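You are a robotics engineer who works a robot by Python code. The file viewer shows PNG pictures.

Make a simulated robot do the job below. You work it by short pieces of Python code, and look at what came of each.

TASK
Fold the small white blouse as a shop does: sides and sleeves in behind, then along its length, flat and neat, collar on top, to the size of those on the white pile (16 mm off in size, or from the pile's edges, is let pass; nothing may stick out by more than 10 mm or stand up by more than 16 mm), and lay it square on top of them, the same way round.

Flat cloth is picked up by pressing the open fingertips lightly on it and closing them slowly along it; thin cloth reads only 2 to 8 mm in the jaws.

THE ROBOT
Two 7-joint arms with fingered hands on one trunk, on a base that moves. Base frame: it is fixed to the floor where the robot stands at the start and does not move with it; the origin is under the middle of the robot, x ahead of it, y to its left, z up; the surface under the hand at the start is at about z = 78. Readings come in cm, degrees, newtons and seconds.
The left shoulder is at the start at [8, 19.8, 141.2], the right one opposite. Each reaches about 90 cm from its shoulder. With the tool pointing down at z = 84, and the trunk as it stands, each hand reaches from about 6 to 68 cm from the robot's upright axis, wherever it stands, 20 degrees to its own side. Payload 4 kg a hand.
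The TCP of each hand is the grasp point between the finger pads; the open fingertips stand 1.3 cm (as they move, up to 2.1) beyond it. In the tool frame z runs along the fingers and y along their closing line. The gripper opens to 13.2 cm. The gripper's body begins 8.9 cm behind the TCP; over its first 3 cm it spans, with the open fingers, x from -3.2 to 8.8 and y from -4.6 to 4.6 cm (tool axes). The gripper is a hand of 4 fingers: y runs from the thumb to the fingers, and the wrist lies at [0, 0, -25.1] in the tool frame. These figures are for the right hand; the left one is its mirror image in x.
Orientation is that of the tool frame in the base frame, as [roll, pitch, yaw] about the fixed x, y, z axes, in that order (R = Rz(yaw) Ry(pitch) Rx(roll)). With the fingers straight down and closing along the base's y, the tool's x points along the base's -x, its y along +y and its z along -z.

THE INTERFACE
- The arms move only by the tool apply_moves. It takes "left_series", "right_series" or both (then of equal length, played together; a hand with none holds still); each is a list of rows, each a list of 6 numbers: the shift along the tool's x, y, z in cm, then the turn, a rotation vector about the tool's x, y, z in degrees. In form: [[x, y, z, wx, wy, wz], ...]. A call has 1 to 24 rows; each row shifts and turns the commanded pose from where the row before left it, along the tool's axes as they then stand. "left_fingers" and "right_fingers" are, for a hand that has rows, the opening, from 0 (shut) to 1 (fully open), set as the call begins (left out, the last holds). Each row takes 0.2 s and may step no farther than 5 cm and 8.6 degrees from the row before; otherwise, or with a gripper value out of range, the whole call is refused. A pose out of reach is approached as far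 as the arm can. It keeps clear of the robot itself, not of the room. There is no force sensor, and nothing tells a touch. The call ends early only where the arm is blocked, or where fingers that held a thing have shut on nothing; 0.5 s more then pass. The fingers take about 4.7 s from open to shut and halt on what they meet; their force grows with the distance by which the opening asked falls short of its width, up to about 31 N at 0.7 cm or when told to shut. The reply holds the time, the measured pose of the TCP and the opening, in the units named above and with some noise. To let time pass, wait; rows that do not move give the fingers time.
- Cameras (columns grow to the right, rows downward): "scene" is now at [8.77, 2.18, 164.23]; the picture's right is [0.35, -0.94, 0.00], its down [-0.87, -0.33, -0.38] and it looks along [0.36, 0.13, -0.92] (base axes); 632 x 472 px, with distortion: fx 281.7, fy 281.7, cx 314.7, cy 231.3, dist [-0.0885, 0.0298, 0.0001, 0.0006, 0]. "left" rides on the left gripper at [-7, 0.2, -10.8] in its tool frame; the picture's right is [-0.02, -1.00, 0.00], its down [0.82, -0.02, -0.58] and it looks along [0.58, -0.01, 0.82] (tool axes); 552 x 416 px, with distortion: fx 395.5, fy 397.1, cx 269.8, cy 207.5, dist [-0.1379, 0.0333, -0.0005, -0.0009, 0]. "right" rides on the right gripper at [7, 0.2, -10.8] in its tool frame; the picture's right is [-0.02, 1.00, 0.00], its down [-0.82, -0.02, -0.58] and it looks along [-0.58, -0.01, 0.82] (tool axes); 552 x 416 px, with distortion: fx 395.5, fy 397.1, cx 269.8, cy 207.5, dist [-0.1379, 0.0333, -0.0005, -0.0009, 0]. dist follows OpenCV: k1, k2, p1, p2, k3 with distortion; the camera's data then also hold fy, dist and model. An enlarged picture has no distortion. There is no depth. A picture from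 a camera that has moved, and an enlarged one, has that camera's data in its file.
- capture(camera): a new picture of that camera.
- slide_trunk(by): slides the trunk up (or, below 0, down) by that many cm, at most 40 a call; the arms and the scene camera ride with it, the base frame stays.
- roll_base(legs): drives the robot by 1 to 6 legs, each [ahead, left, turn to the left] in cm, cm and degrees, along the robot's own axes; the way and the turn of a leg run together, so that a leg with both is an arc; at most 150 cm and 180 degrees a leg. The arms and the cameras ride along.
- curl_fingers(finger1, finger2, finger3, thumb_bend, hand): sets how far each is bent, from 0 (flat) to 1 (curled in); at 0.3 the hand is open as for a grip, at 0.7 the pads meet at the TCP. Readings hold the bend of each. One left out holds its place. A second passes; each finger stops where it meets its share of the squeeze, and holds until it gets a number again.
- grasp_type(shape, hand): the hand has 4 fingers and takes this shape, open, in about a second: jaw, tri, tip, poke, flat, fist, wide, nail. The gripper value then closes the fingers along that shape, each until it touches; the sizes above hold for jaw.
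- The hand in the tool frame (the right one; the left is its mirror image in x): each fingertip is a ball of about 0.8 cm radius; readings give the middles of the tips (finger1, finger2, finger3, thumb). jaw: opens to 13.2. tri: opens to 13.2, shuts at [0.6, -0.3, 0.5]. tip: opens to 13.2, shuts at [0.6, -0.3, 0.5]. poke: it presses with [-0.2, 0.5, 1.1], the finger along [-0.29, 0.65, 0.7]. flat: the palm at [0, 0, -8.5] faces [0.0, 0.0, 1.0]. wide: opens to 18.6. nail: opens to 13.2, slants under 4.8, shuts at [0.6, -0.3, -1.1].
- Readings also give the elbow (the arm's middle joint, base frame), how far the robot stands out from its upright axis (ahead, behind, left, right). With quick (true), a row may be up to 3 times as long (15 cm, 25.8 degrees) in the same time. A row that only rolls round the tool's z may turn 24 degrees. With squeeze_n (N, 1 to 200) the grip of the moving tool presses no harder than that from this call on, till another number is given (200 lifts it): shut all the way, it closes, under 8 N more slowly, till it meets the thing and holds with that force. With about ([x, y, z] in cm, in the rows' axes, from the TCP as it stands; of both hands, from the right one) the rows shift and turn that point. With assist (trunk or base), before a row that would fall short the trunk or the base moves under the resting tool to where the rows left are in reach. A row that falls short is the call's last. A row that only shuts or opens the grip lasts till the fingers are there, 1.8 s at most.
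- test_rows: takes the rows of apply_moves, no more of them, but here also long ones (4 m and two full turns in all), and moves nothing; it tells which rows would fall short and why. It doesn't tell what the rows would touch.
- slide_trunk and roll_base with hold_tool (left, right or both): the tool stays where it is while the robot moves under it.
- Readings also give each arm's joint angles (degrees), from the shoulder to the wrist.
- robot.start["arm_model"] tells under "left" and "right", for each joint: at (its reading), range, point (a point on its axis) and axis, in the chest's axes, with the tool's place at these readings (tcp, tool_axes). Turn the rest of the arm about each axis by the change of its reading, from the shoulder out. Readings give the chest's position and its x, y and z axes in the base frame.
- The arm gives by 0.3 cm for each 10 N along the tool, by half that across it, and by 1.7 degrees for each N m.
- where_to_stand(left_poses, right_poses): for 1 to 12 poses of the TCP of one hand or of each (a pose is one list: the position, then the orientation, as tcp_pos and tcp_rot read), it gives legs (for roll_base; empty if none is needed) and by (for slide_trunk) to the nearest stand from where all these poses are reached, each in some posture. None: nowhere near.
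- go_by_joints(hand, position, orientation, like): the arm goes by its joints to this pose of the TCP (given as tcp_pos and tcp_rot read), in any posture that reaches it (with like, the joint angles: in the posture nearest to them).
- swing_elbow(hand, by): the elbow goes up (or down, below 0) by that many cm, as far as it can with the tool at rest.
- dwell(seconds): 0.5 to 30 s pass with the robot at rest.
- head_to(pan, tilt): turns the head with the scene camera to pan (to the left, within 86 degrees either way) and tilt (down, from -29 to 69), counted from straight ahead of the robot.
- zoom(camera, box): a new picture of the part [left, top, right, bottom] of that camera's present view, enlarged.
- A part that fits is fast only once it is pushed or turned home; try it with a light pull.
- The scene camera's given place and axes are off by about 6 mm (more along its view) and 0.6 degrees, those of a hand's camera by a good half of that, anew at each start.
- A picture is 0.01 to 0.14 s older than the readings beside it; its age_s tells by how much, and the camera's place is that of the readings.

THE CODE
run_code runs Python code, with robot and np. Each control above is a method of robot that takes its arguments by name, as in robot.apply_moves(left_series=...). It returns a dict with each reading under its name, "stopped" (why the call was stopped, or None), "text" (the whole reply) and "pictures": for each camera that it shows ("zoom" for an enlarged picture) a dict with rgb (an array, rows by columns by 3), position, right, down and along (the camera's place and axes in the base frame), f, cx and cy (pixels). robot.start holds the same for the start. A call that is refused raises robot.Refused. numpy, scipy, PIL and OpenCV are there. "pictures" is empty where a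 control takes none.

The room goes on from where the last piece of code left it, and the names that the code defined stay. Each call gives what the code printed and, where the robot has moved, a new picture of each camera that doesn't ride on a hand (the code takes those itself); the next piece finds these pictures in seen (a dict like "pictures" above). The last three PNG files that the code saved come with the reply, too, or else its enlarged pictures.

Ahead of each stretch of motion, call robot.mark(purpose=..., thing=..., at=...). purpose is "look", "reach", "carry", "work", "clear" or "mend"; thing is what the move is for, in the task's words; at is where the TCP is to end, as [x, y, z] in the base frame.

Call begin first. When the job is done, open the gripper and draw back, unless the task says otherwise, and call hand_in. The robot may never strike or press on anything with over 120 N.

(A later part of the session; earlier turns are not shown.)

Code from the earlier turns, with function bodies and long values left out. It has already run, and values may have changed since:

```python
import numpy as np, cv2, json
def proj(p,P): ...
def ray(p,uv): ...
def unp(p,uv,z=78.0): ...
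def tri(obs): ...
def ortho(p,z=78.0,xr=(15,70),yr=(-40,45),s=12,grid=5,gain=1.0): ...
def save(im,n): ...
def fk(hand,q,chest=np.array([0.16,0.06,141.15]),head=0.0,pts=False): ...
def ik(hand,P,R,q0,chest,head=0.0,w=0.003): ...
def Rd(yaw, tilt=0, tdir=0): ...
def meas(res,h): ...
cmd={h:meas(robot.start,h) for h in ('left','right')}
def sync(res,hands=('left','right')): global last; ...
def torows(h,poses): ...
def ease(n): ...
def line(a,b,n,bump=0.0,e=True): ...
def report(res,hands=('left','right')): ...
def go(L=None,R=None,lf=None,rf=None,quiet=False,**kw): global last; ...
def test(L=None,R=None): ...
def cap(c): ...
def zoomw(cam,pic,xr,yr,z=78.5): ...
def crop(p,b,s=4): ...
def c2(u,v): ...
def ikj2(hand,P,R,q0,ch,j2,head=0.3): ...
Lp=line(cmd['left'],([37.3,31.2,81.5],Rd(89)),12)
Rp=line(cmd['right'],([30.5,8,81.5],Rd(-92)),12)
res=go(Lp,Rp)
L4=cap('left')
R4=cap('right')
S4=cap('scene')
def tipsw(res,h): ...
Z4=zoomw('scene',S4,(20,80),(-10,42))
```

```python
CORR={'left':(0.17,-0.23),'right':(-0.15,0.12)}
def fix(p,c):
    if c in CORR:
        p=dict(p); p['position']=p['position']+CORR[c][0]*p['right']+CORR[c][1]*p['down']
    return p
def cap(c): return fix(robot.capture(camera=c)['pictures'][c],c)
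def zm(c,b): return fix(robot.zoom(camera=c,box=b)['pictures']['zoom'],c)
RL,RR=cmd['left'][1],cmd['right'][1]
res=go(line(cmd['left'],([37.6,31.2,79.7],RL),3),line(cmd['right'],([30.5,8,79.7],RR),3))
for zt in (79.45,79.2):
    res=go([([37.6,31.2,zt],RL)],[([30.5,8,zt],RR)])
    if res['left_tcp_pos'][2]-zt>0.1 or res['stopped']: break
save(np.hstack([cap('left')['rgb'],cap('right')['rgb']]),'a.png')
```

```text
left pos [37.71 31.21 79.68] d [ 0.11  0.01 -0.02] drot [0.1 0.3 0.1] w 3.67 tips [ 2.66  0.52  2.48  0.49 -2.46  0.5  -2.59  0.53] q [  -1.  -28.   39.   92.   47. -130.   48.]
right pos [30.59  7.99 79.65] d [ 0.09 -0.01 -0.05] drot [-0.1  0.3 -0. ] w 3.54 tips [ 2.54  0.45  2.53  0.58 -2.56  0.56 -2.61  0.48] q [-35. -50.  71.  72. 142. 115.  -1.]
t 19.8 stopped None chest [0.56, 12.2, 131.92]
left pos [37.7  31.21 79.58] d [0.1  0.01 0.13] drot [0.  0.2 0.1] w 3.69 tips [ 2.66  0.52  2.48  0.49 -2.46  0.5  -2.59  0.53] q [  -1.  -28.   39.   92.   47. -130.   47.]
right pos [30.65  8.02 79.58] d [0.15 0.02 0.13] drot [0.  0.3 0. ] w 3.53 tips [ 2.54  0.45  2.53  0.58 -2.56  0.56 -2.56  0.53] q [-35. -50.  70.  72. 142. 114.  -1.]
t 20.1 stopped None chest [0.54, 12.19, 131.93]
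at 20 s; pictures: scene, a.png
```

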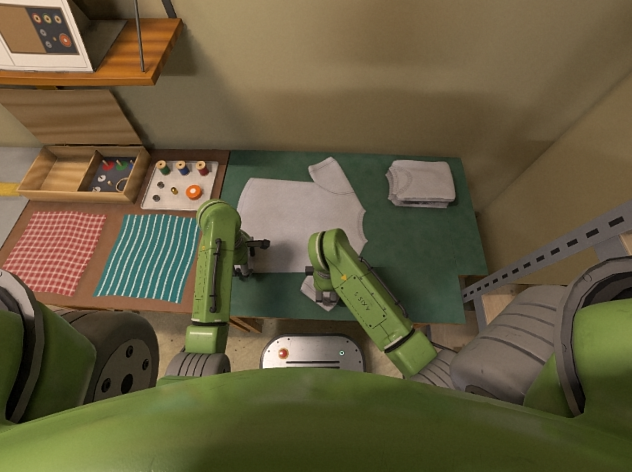

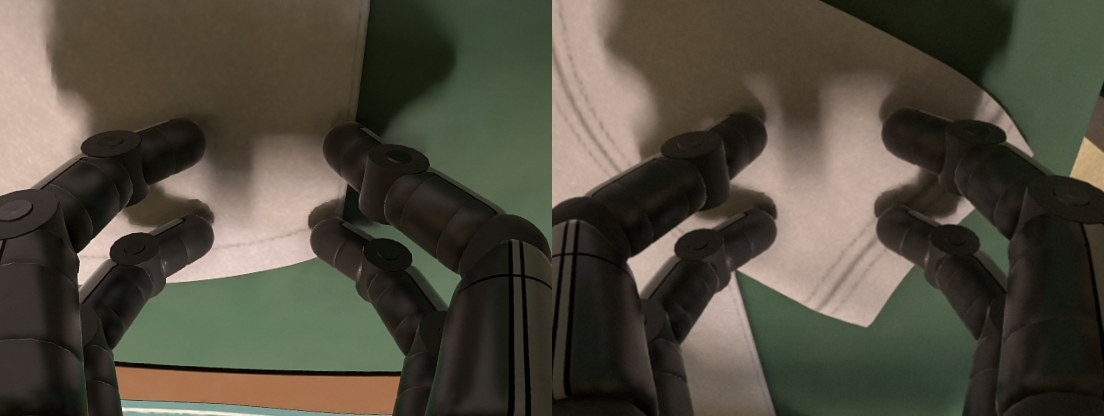

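```python
Lp=[([37.6+0.25*k,31.2,79.4],RL) for k in range(1,7)]+[([39.1,31.2,79.4],RL)]*2
Rp=[([30.5+0.25*k,8,79.4],RR) for k in range(1,7)]+[([32.0,8,79.4],RR)]*2
res=go(Lp,Rp,lf=0,rf=0)
save(np.hstack([cap('left')['rgb'],cap('right')['rgb']]),'a.png')
S=cap('scene');save(ortho(zoomw('scene',S,(20,80),(-10,42)),z=78.2,xr=(20,80),yr=(-8,42),s=16),'c.png')
```

```text
left pos [39.2  31.15 79.7 ] d [ 0.1  -0.05  0.3 ] drot [0.2 0.1 0.1] w 0.0 tips [ 0.91  0.53  0.88  0.72 -0.68  0.67 -0.75  0.61] q [  -1.  -26.   39.   90.   47. -130.   48.]
right pos [32.2   8.04 79.71] d [0.2  0.04 0.31] drot [ 0.2 -0.   0. ] w 0.0 tips [ 1.24  0.6   0.91  0.65 -0.79  0.68 -0.59  0.57] q [-33. -47.  70.  70. 142. 115.  -3.]
t 22.2 stopped None chest [0.45, 12.16, 131.93]
at 23 s; pictures: scene, a.png, c.png
```

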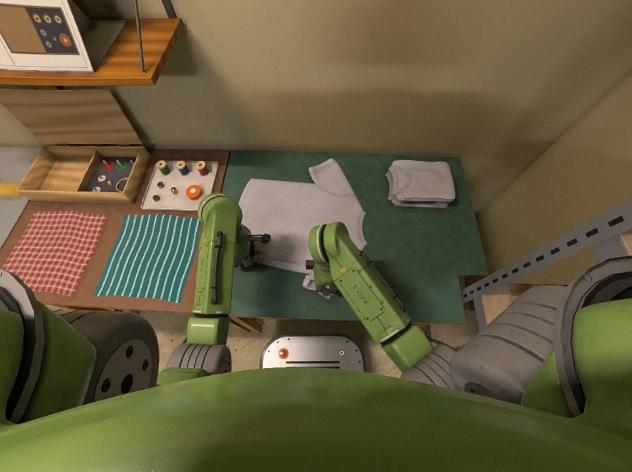

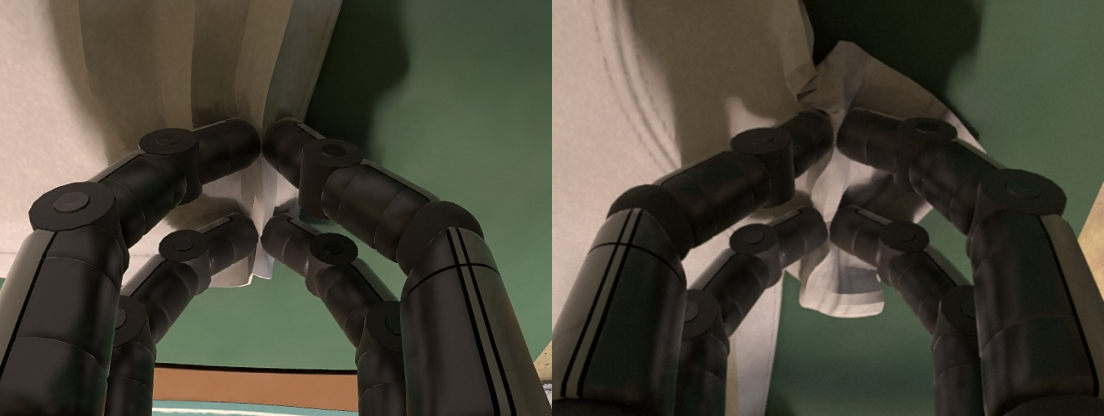

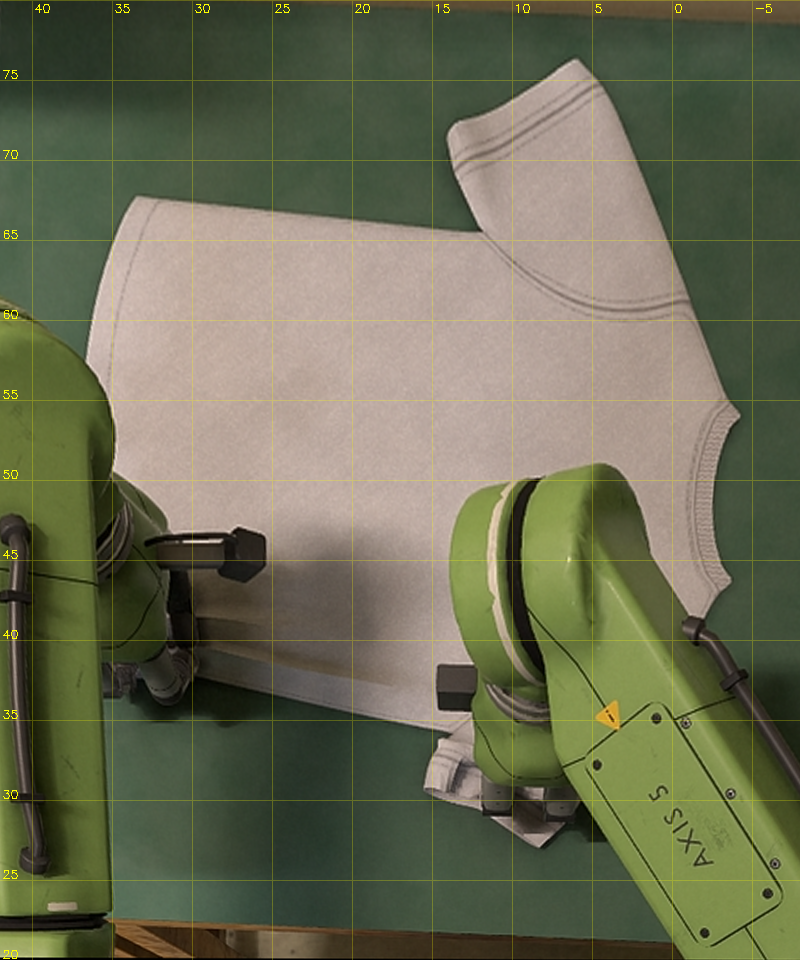

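```python
def arc(x0,x1,y0,y1,h0,h1,H,yaw,tilt,tdir,n,z0=78.2,tilt0=0):
    out=[]
    for t in ease(n):
        th=np.pi*t; c=(1-np.cos(th))/2
        hb=h0*(1-c)+h1*c
        p=np.array([x0+(x1-x0)*c,y0+(y1-y0)*c,z0+hb+(H-(h0+h1)/2)*np.sin(th)**1.15])
        R=Rd(yaw,tilt0+(tilt-tilt0)*t,tdir); out.append((p-0.5*R[:,2],R))
    return out
robot.mark(purpose='work',thing='fold the near side and sleeve of the white blouse in',at=[52.3,7.4,81])
LA=arc(39.1,47.2,31.2,30.9,1.0,2.1,4.3,89,25,180,18); RA=arc(32.0,52.3,8,7.4,1.0,2.4,9.3,-92,0,180,18)
test(LA,RA)
res=go(LA[:9],RA[:9])
def look(xr=(20,80),yr=(-8,42),z=78.2,s=16):
    global Lc,Rc,Sc,Zc
    Lc=cap('left');Rc=cap('right');Sc=cap('scene');Zc=zoomw('scene',Sc,xr,yr)
    save(np.hstack([Lc['rgb'],Rc['rgb']]),'a.png')
    save(ortho(Zc,z=z,xr=xr,yr=yr,s=s),'c.png')
look()
```

```text
every row is in reach
left fingertips at the last pose, as now bent (base frame): [[48.0, 29.0, 79.9], [48.1, 32.6, 79.8], [46.6, 32.6, 80.4], [46.6, 29.0, 80.6]]
right fingertips at the last pose, as now bent (base frame): [[51.2, 5.6, 80.5], [51.7, 9.2, 80.6], [53.1, 9.1, 80.6], [52.8, 5.6, 80.5]]
left pos [43.37 30.98 83.  ] d [ 0.11 -0.07  0.01] drot [ 0.1  0.1 -0. ] w 0.0 tips [ 0.83  0.47  0.79  0.63 -0.71  0.56 -0.69  0.61] q [  -1.  -13.   52.   63.   64. -152.   64.]
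right pos [42.32  7.69 88.02] d [ 0.17 -0.01  0.02] drot [ 0.   0.2 -0. ] w 0.0 tips [ 1.06  0.47  0.84  0.51 -0.61  0.4  -0.5   0.43] q [-24. -31.  81.  54. 133. 131. -21.]
t 25.1 stopped None chest [0.66, 12.22, 131.92]
at 26 s; pictures: scene, a.png, c.png
```

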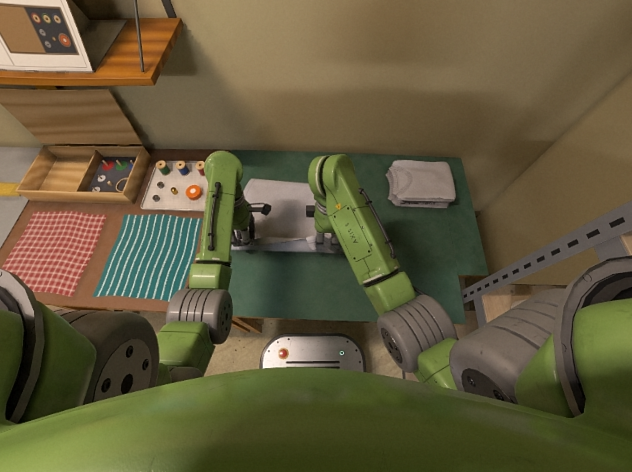

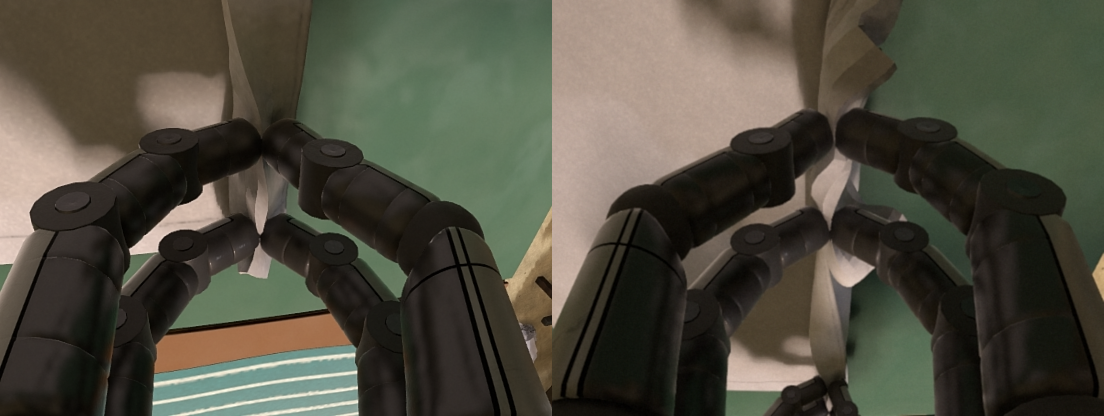

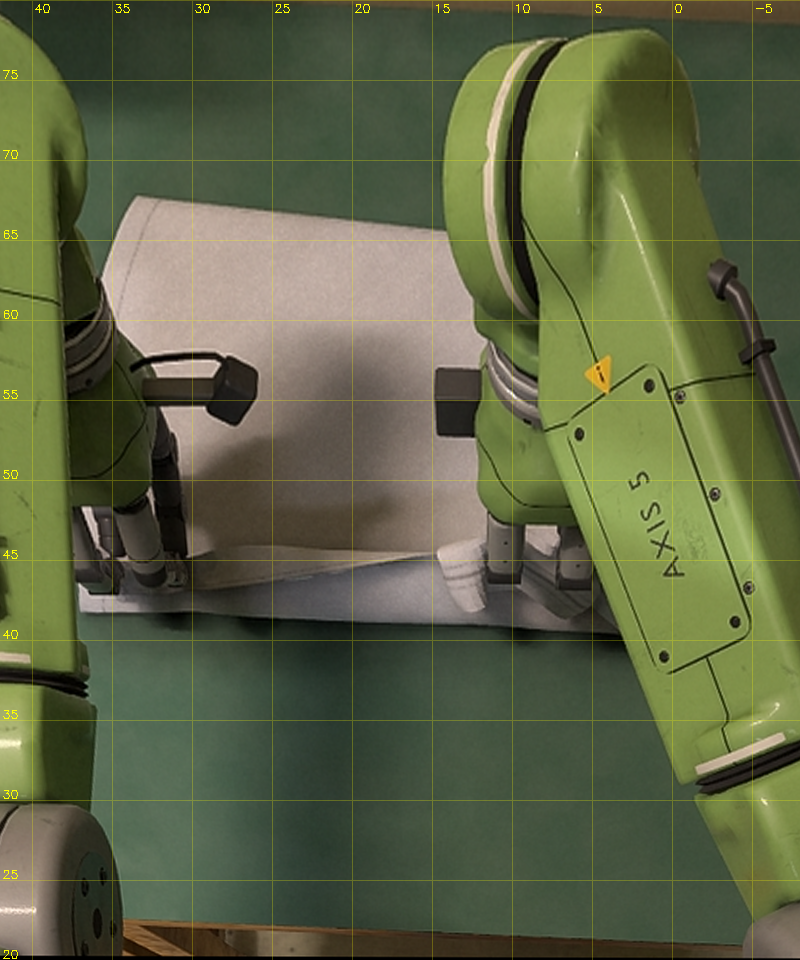

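```python
res=go(LA[9:],RA[9:])
look(xr=(30,75))
save(zm('scene',[225,205,375,270])['rgb'],'b.png')
```

```text
left pos [47.52 30.82 80.7 ] d [ 0.11 -0.08 -0.05] drot [0.  0.2 0.1] w 0.0 tips [ 0.83  0.47  0.82  0.45 -0.71  0.56 -0.69  0.61] q [  -1.   12.   43.   32.   60. -146.   59.]
right pos [52.41  7.37 81.05] d [ 0.11 -0.03 -0.05] drot [0.1 0.2 0. ] w 0.0 tips [ 1.06  0.47  0.84  0.51 -0.61  0.4  -0.5   0.43] q [-19.  -1.  56.  38. 143. 113. -16.]
t 31.1 stopped None chest [0.82, 12.23, 132.04]
at 31 s; pictures: scene, a.png, c.png, b.png
```

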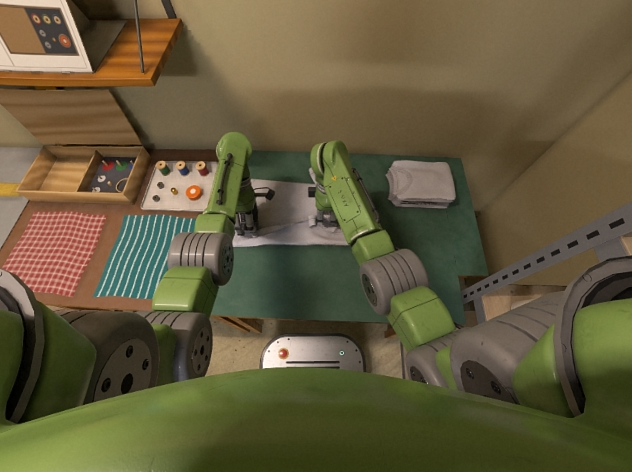

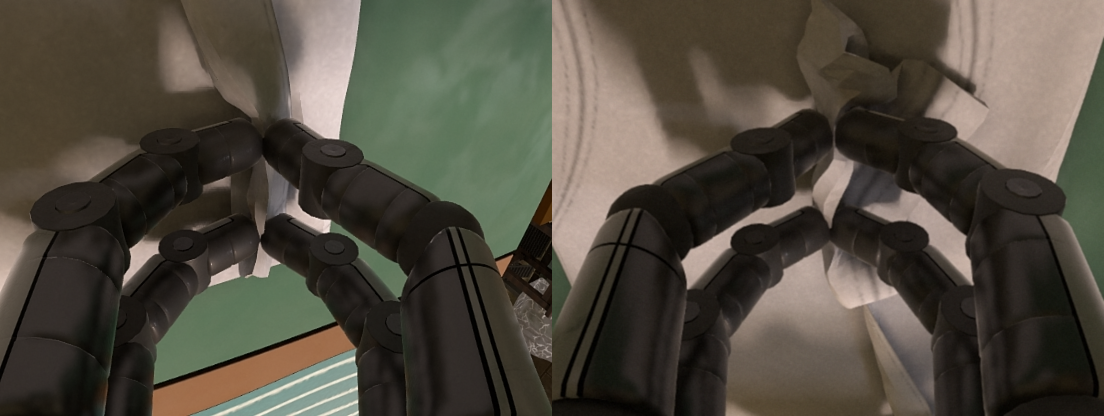

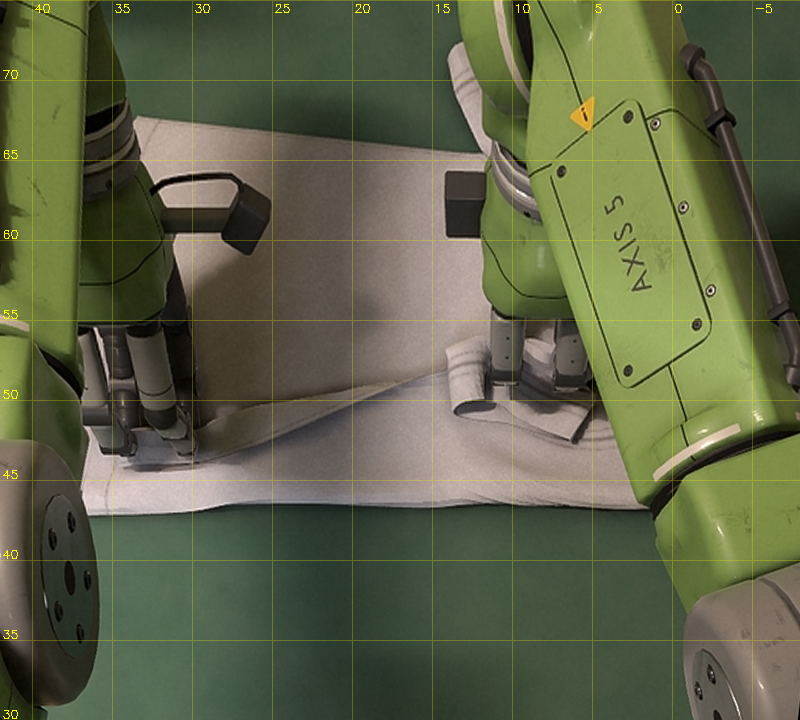

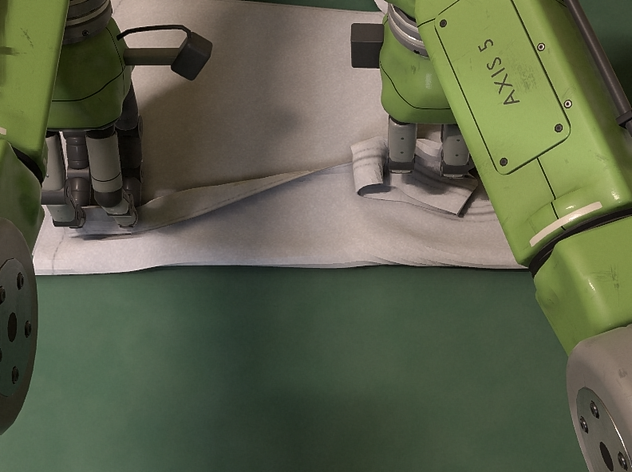

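```python
robot.mark(purpose='work',thing='set the near fold of the white blouse parallel to its middle',at=[49.9,7.4,80.8])
RR=cmd['right'][1]
pts=[(51.3,83.0),(49,85.2),(46,86.6),(43.5,87.0),(43.0,86.8),(44.5,86.2),(46.5,84.9),(48.3,83.1),(49.4,81.7),(49.9,80.8)]
Rp=[([x,7.4,z_],RR) for x,z_ in pts]
Lp=line(cmd['left'],(cmd['left'][0]+np.array([1.2,0,-0.2]),cmd['left'][1]),10)
res=go(Lp,Rp)
look(xr=(30,75))
save(zm('scene',[225,205,375,270])['rgb'],'b.png')
```

```text
left pos [48.74 30.83 80.42] d [ 0.13 -0.07 -0.13] drot [0.  0.2 0.1] w 0.0 tips [ 0.83  0.47  0.82  0.45 -0.71  0.56 -0.69  0.61] q [  -1.   16.   38.   31.   57. -144.   57.]
right pos [50.09  7.43 80.72] d [ 0.19  0.03 -0.08] drot [0.  0.4 0. ] w 0.0 tips [ 1.06  0.47  0.84  0.51 -0.61  0.4  -0.5   0.43] q [-20.  -7.  59.  41. 142. 114. -16.]
t 33.5 stopped None chest [0.82, 12.23, 132.09]
at 34 s; pictures: scene, a.png, c.png, b.png
```

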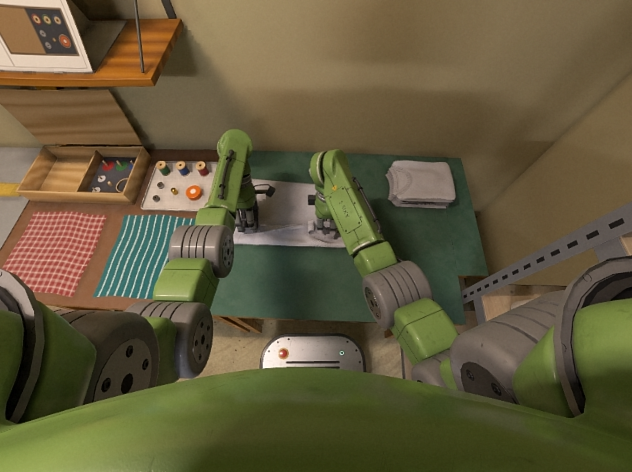

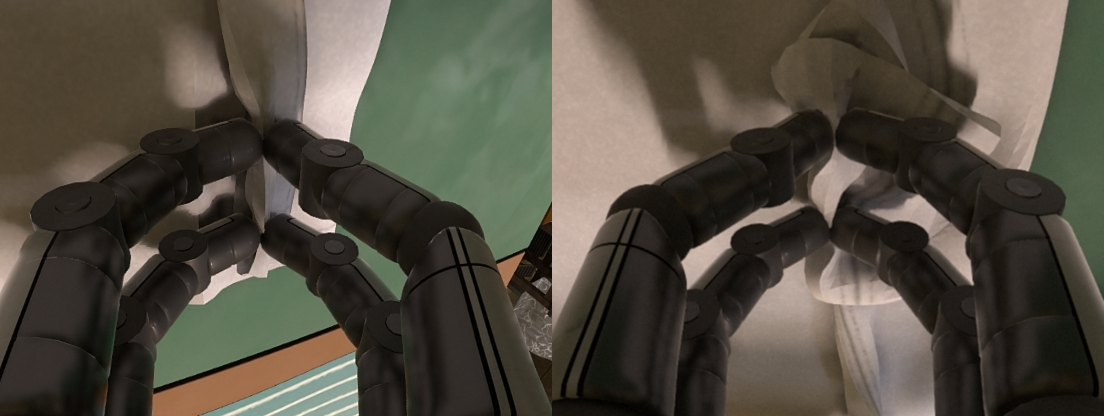

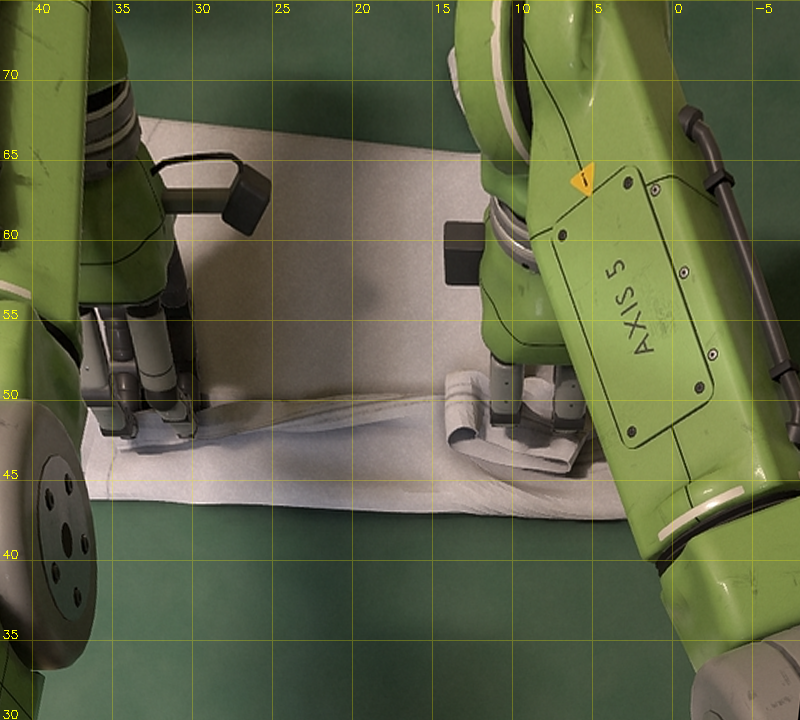

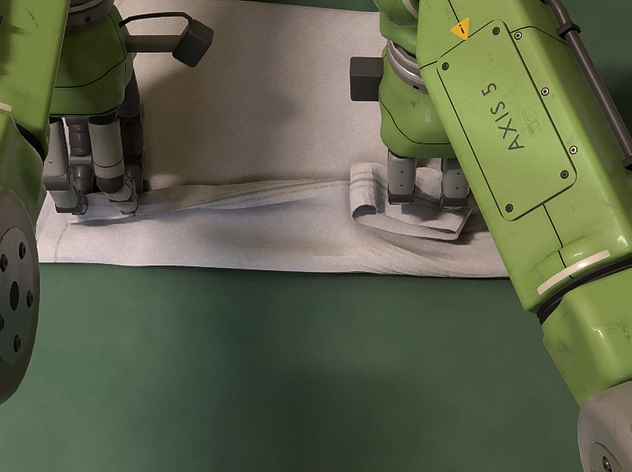

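```python
robot.mark(purpose='clear',thing='near side and sleeve of the white blouse',at=[52,7.4,89])
Lp=[([48.9,30.9,80.55],Rd(89,21,180)),([49.3,30.9,80.5],Rd(89,16,180)),([49.7,30.9,80.45],Rd(89,11,180)),([50.2,30.9,80.4],Rd(89,6,180)),([51,30.9,80.4],Rd(89,2,180)),([52.2,30.9,80.4],Rd(89)),([53.4,30.9,80.4],Rd(89)),([54.6,30.9,80.6],Rd(89)),([55.6,31.2,82],Rd(89)),([56.2,31.8,84],Rd(89)),([56.5,32.4,86],Rd(89))]
Rp=[([49.9,7.4,z_],RR) for z_ in (80.8,80.8,80.9,81.0,81.3,82,83,84.5,86,87.2,88)]
res=go(Lp,Rp,lf=3.3/13.2,rf=3.3/13.2)
look(xr=(30,80))
save(zm('scene',[225,185,375,270])['rgb'],'b.png')
```

```text
left pos [56.61 32.33 85.88] d [ 0.11 -0.07 -0.12] drot [-0.2  0.1 -0. ] w 3.27 tips [ 2.41  0.56  2.59  0.53 -2.4   0.51 -2.41  0.72] q [   1.    7.   44.   52.   47. -130.   45.]
right pos [50.04  7.41 87.87] d [ 0.14  0.01 -0.13] drot [ 0.   0.2 -0. ] w 3.4 tips [ 2.59  0.45  2.47  0.58 -2.45  0.43 -2.52  0.5 ] q [-20. -10.  71.  41. 135. 127. -23.]
t 36.3 stopped None chest [0.78, 12.24, 132.08]
at 36 s; pictures: scene, a.png, c.png, b.png
```

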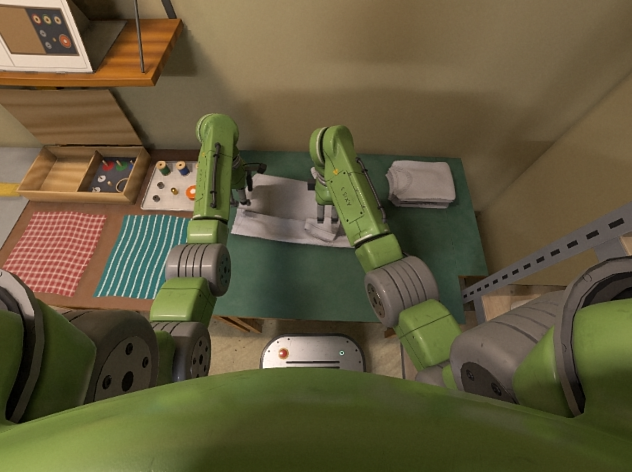

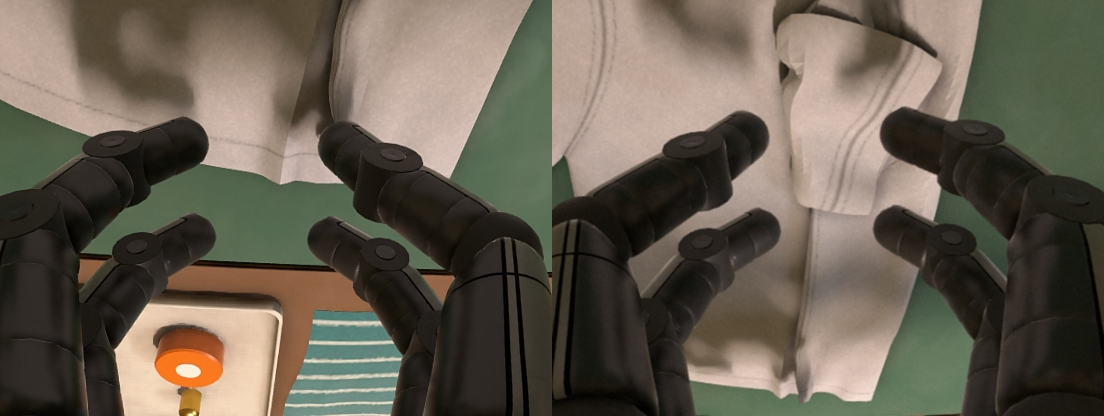

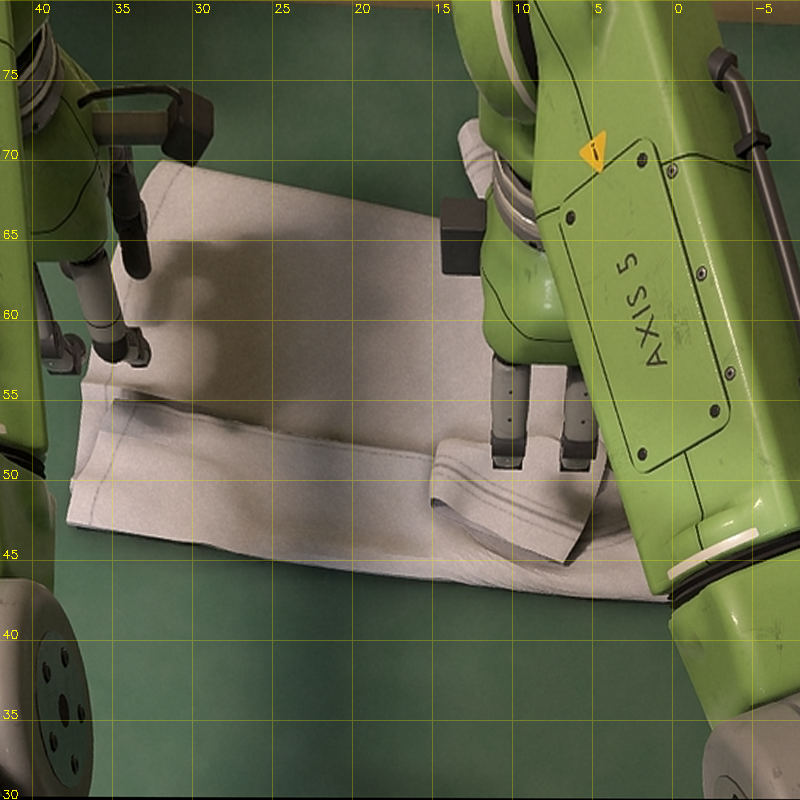

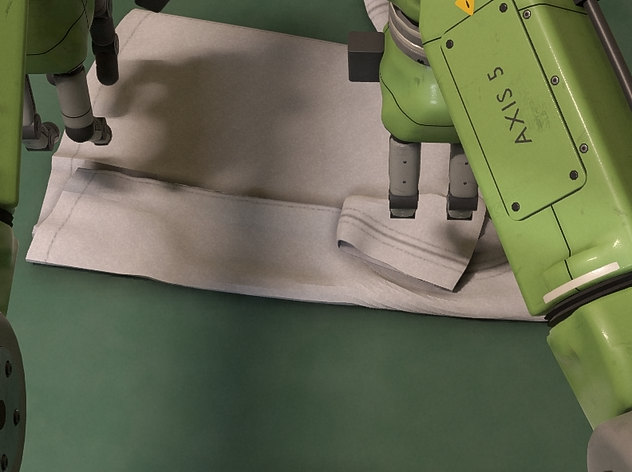

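```python
robot.mark(purpose='reach',thing='far side and sleeve of the white blouse',at=[68,6,79.4])
La,Ra=Lc,Rc
res=robot.roll_base(legs=[[8,0,0]]); sync(res); report(res); print(res['robot x, y, heading'])
look(xr=(30,80))
save(np.hstack([ortho(Lc,z=78.3,xr=(40,80),yr=(20,42),s=16),ortho(Rc,z=78.3,xr=(40,80),yr=(-5,40),s=16)]),'b.png')
```

```text
left pos [64.72 32.36 85.86] d [0. 0. 0.] drot [0. 0. 0.] w 3.27 tips [ 2.41  0.56  2.59  0.53 -2.4   0.51 -2.41  0.72] q [   1.    7.   45.   52.   47. -130.   45.]
right pos [58.15  7.41 87.84] d [0. 0. 0.] drot [0. 0. 0.] w 3.4 tips [ 2.59  0.45  2.47  0.58 -2.45  0.43 -2.52  0.5 ] q [-20. -10.  71.  41. 135. 127. -23.]
t 38.1 stopped None chest [8.98, 12.24, 132.08]
[7.91, 11.88, -0.0]
at 38 s; pictures: scene, a.png, c.png, b.png
```

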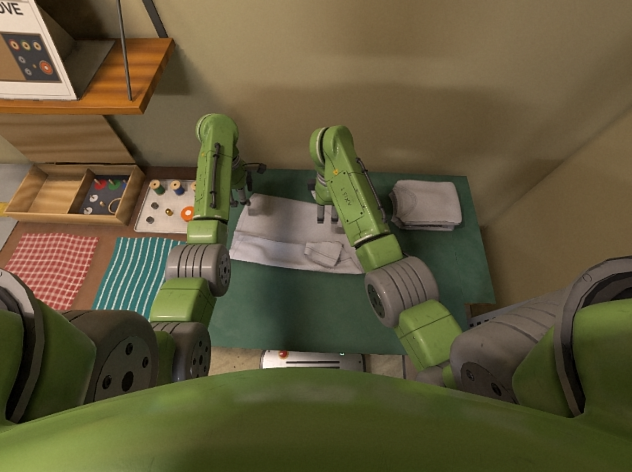

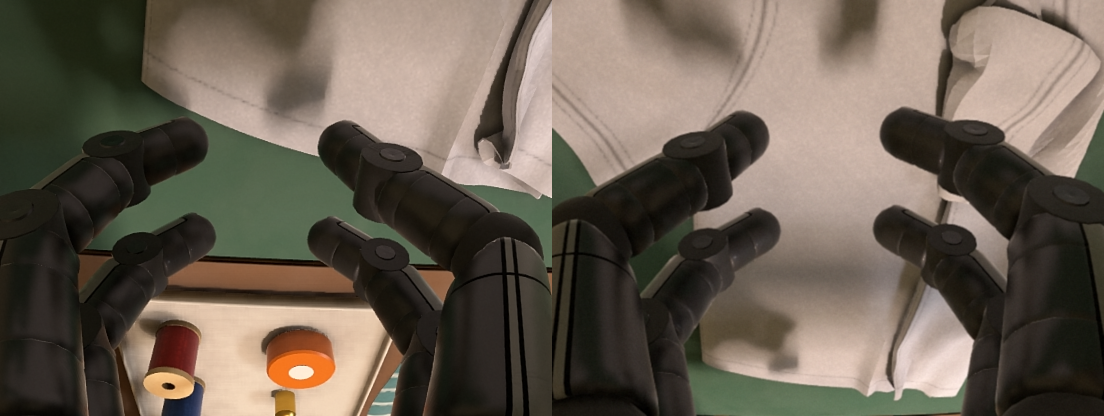

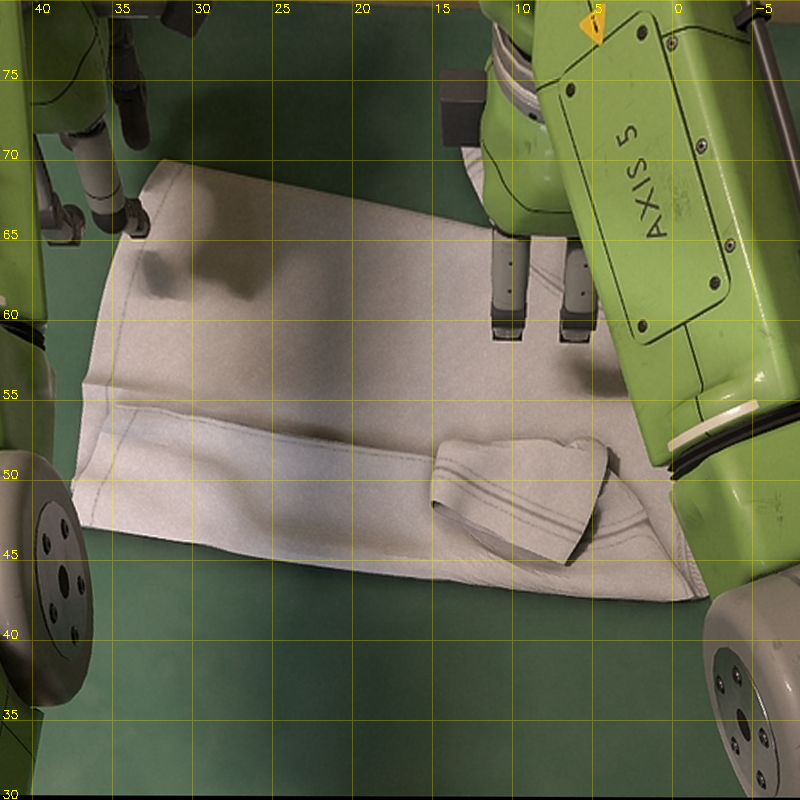

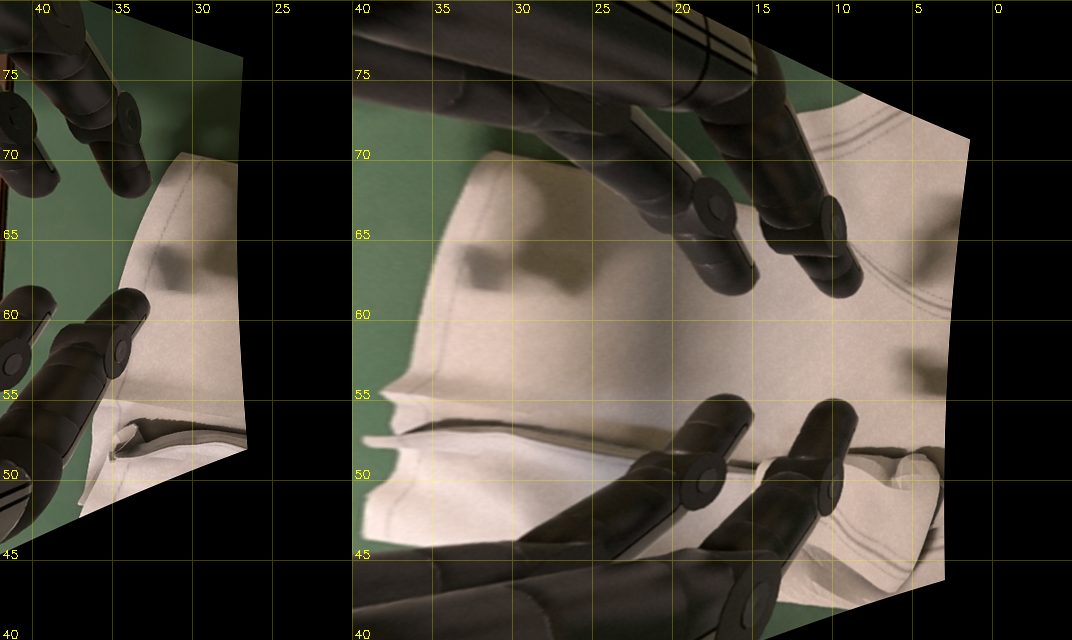

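```python
a=zm('left',[380,0,552,220]);b=zm('right',[290,290,430,416]);c=zm('right',[370,0,552,210]);d=zm('scene',[225,225,300,275]);e=zm('scene',[295,230,370,280])
save(np.hstack([a['rgb'],b['rgb']]),'a.png');save(c['rgb'],'b.png');save(np.hstack([d['rgb'],e['rgb']]),'c.png')
```

```text
at 38 s; pictures: a.png, b.png, c.png
```

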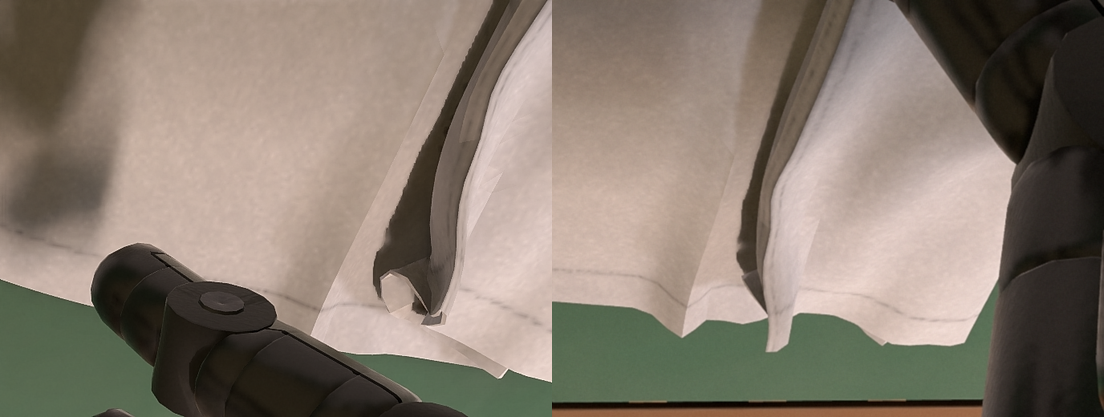

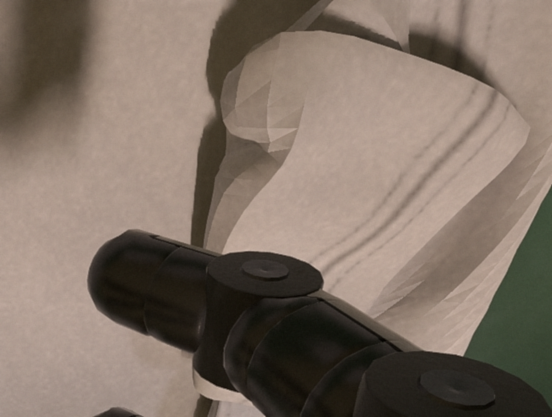

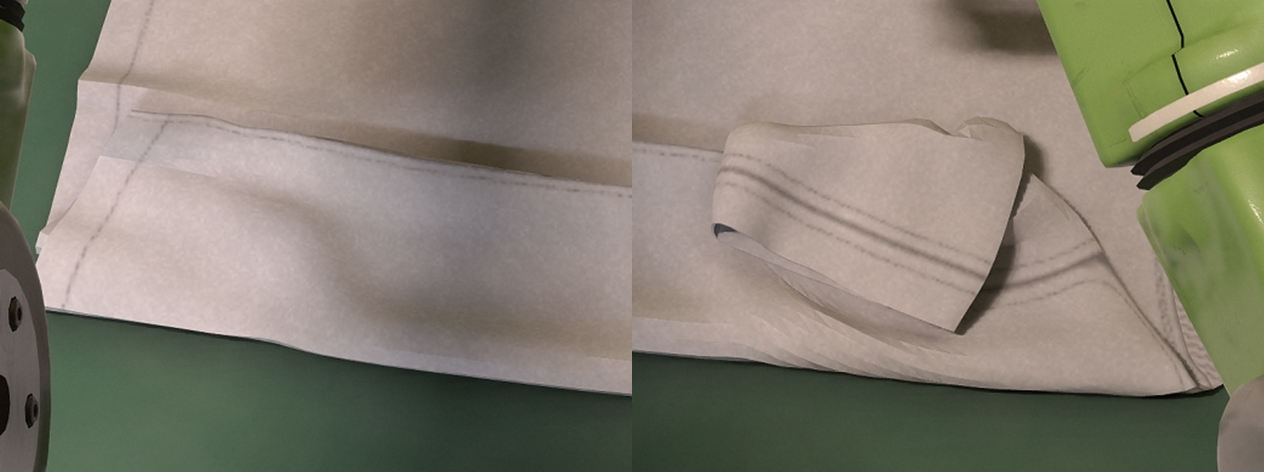

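```python
print('flap corner',tri([(d,(133,110)),(b,(222,350)),(a,(432,320))]))
print('ridge',tri([(d,(78,80)),(b,(131,336)),(a,(310,338))]))
print('fold at hem',tri([(d,(46,305)),(b,(414,343))]))
print('cuff tip',tri([(e,(955-632,331)),(c,(529,128))]))
print('far hem corner',unp(Lc,(142,82),78.3),unp(Rc,(149,358),78.3))
save(np.hstack([ortho(Ra,z=78.3,xr=(38,80),yr=(-2,40),s=14),ortho(Rc,z=78.3,xr=(38,80),yr=(-2,40),s=14)]),'b.png')
```

```text
flap corner (array([53.35, 33.73, 81.13]), [array([3.2, 1.2]), array([-4.6, -3.8]), array([4.1, 7.3])])
ridge (array([55.47, 35.96, 79.29]), [array([15.1, -0.2]), array([ 3.4, -8.6]), array([-3.4, 23.5])])
fold at hem (array([46.88, 36.56, 79.63]), [array([-2.6, -4.8]), array([ 4.4, -4.1])])
cuff tip (array([44.08,  6.29, 79.56]), [array([15.2,  4.9]), array([-13.5,  20.8])])
far hem corner [70.51 30.76 78.3 ] [70.6  30.76 78.3 ]
at 38 s; pictures: b.png
```

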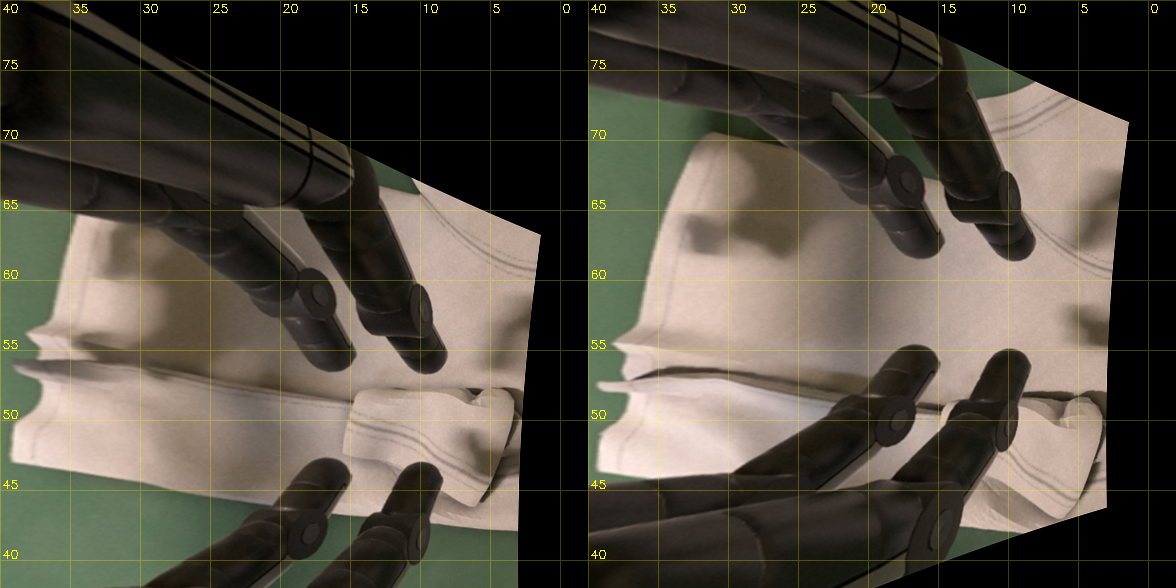

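```python
robot.mark(purpose='mend',thing='flatten the lip and straighten the hem end of the white blouse',at=[49.8,32.0,79.8])
RL=Rd(84)
Lp=line(cmd['left'],([50.6,31.6,83.0],RL),7,bump=1.0)+[([50.6,31.6,81.6],RL),([51.1,31.6,81.0],RL),([52.0,31.6,80.7],RL),([52.6,31.6,80.2],RL),([52.8,31.6,79.75],RL),([52.8,31.6,79.75],RL)]
res=go(Lp,None,lf=0)
a1=cap('left')
Lp=line(cmd['left'],([49.8,32.0,79.75],Rd(88)),6)
res=go(Lp,None)
a2=cap('left')
save(np.hstack([a1['rgb'],a2['rgb']]),'b.png')
look(xr=(30,80))
```

```text
left pos [52.69 31.61 79.82] d [-0.11  0.01  0.07] drot [-0.  -0.   0.2] w 0.0 tips [ 0.67  0.48  0.49  0.55 -0.39  0.43 -0.21  0.43] q [  -0.  -21.   50.   71.   43. -124.   38.]
t 40.8 stopped None chest [8.7, 12.22, 132.09]
left pos [49.74 31.99 79.79] d [-0.06 -0.01  0.04] drot [-0.1 -0.2 -0.1] w 0.0 tips [ 0.67  0.48  0.49  0.55 -0.39  0.43 -0.21  0.43] q [   0.  -27.   51.   77.   44. -125.   42.]
t 42.3 stopped None chest [8.68, 12.22, 131.87]
at 42 s; pictures: scene, b.png, a.png, c.png
```

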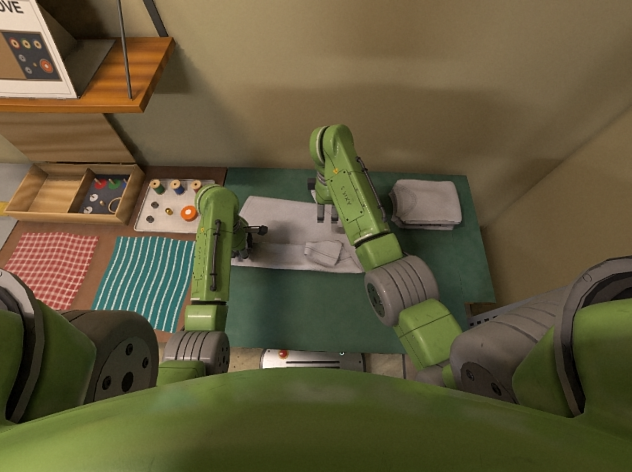

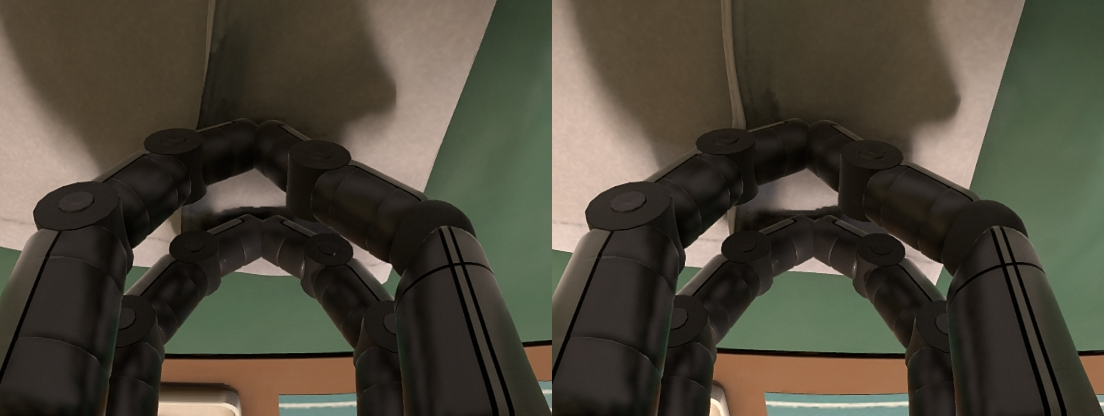

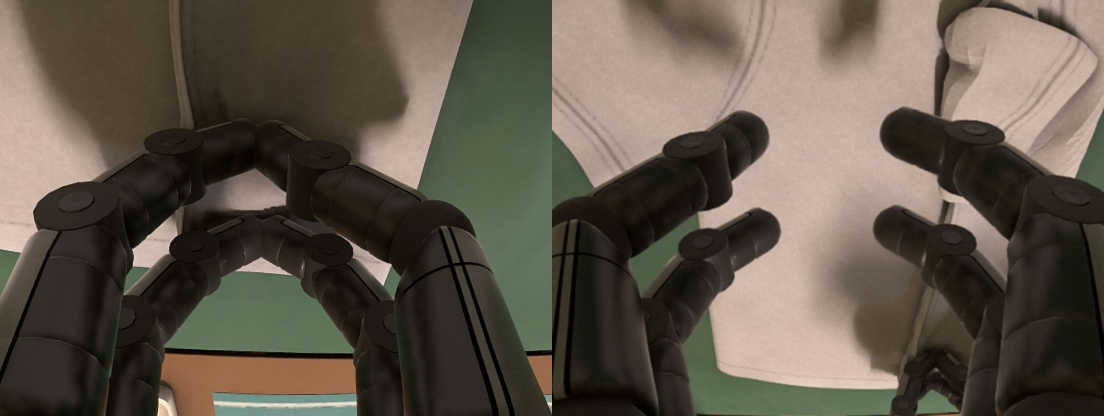

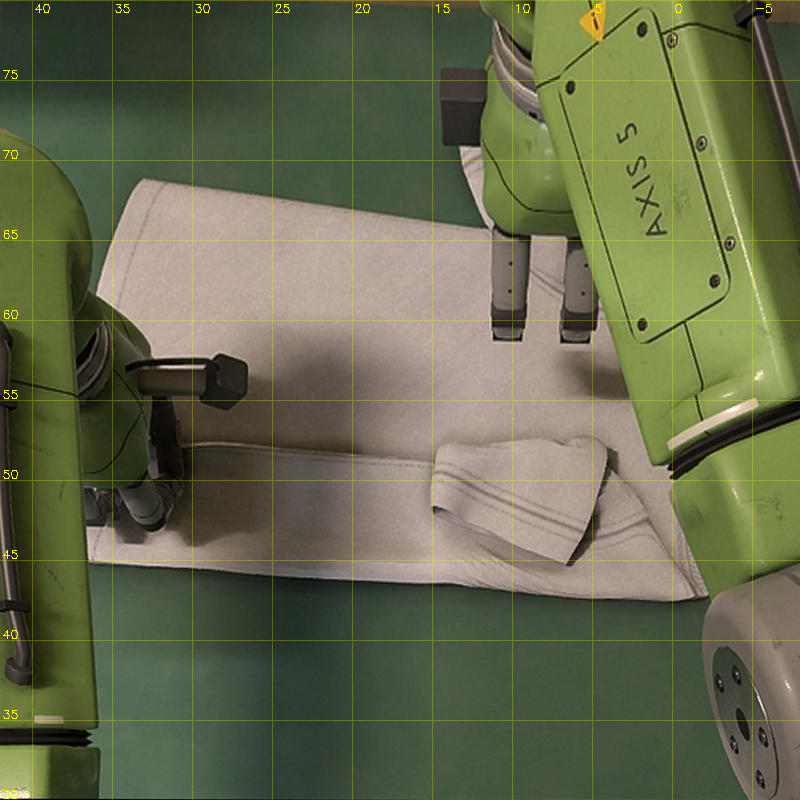

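```python
robot.mark(purpose='reach',thing='far side and sleeve of the white blouse',at=[68,6,79.4])
Lp=[([49.8,32,81],Rd(88)),([50.5,31.8,83],Rd(88))]+line((np.array([50.5,31.8,83]),Rd(88)),([61,29.5,86],Rd(86)),5)
Rp=line(cmd['right'],([66.5,6,85],Rd(-94)),7)
res=go(Lp,Rp,lf=3.3/13.2)
look(xr=(30,80))
a=zm('left',[300,0,552,260]);d=zm('scene',[225,225,300,275])
save(np.hstack([cv2.resize(a['rgb'],(626,472)),d['rgb']]),'b.png')
```

```text
left pos [60.98 29.5  86.  ] d [-0.02  0.    0.  ] drot [ 0.1 -0.   0.1] w 3.21 tips [ 2.39  0.44  2.37  0.5  -2.39  0.5  -2.49  0.65] q [  -3.   -5.   54.   55.   48. -132.   48.]
right pos [66.45  6.   85.04] d [-0.05  0.    0.04] drot [-0.2  0.4 -0.1] w 3.4 tips [ 2.59  0.45  2.47  0.58 -2.45  0.43 -2.52  0.5 ] q [-15.  15.  50.  30. 141. 116. -19.]
t 44.1 stopped None chest [8.91, 12.21, 131.87]
at 44 s; pictures: scene, a.png, c.png, b.png
```

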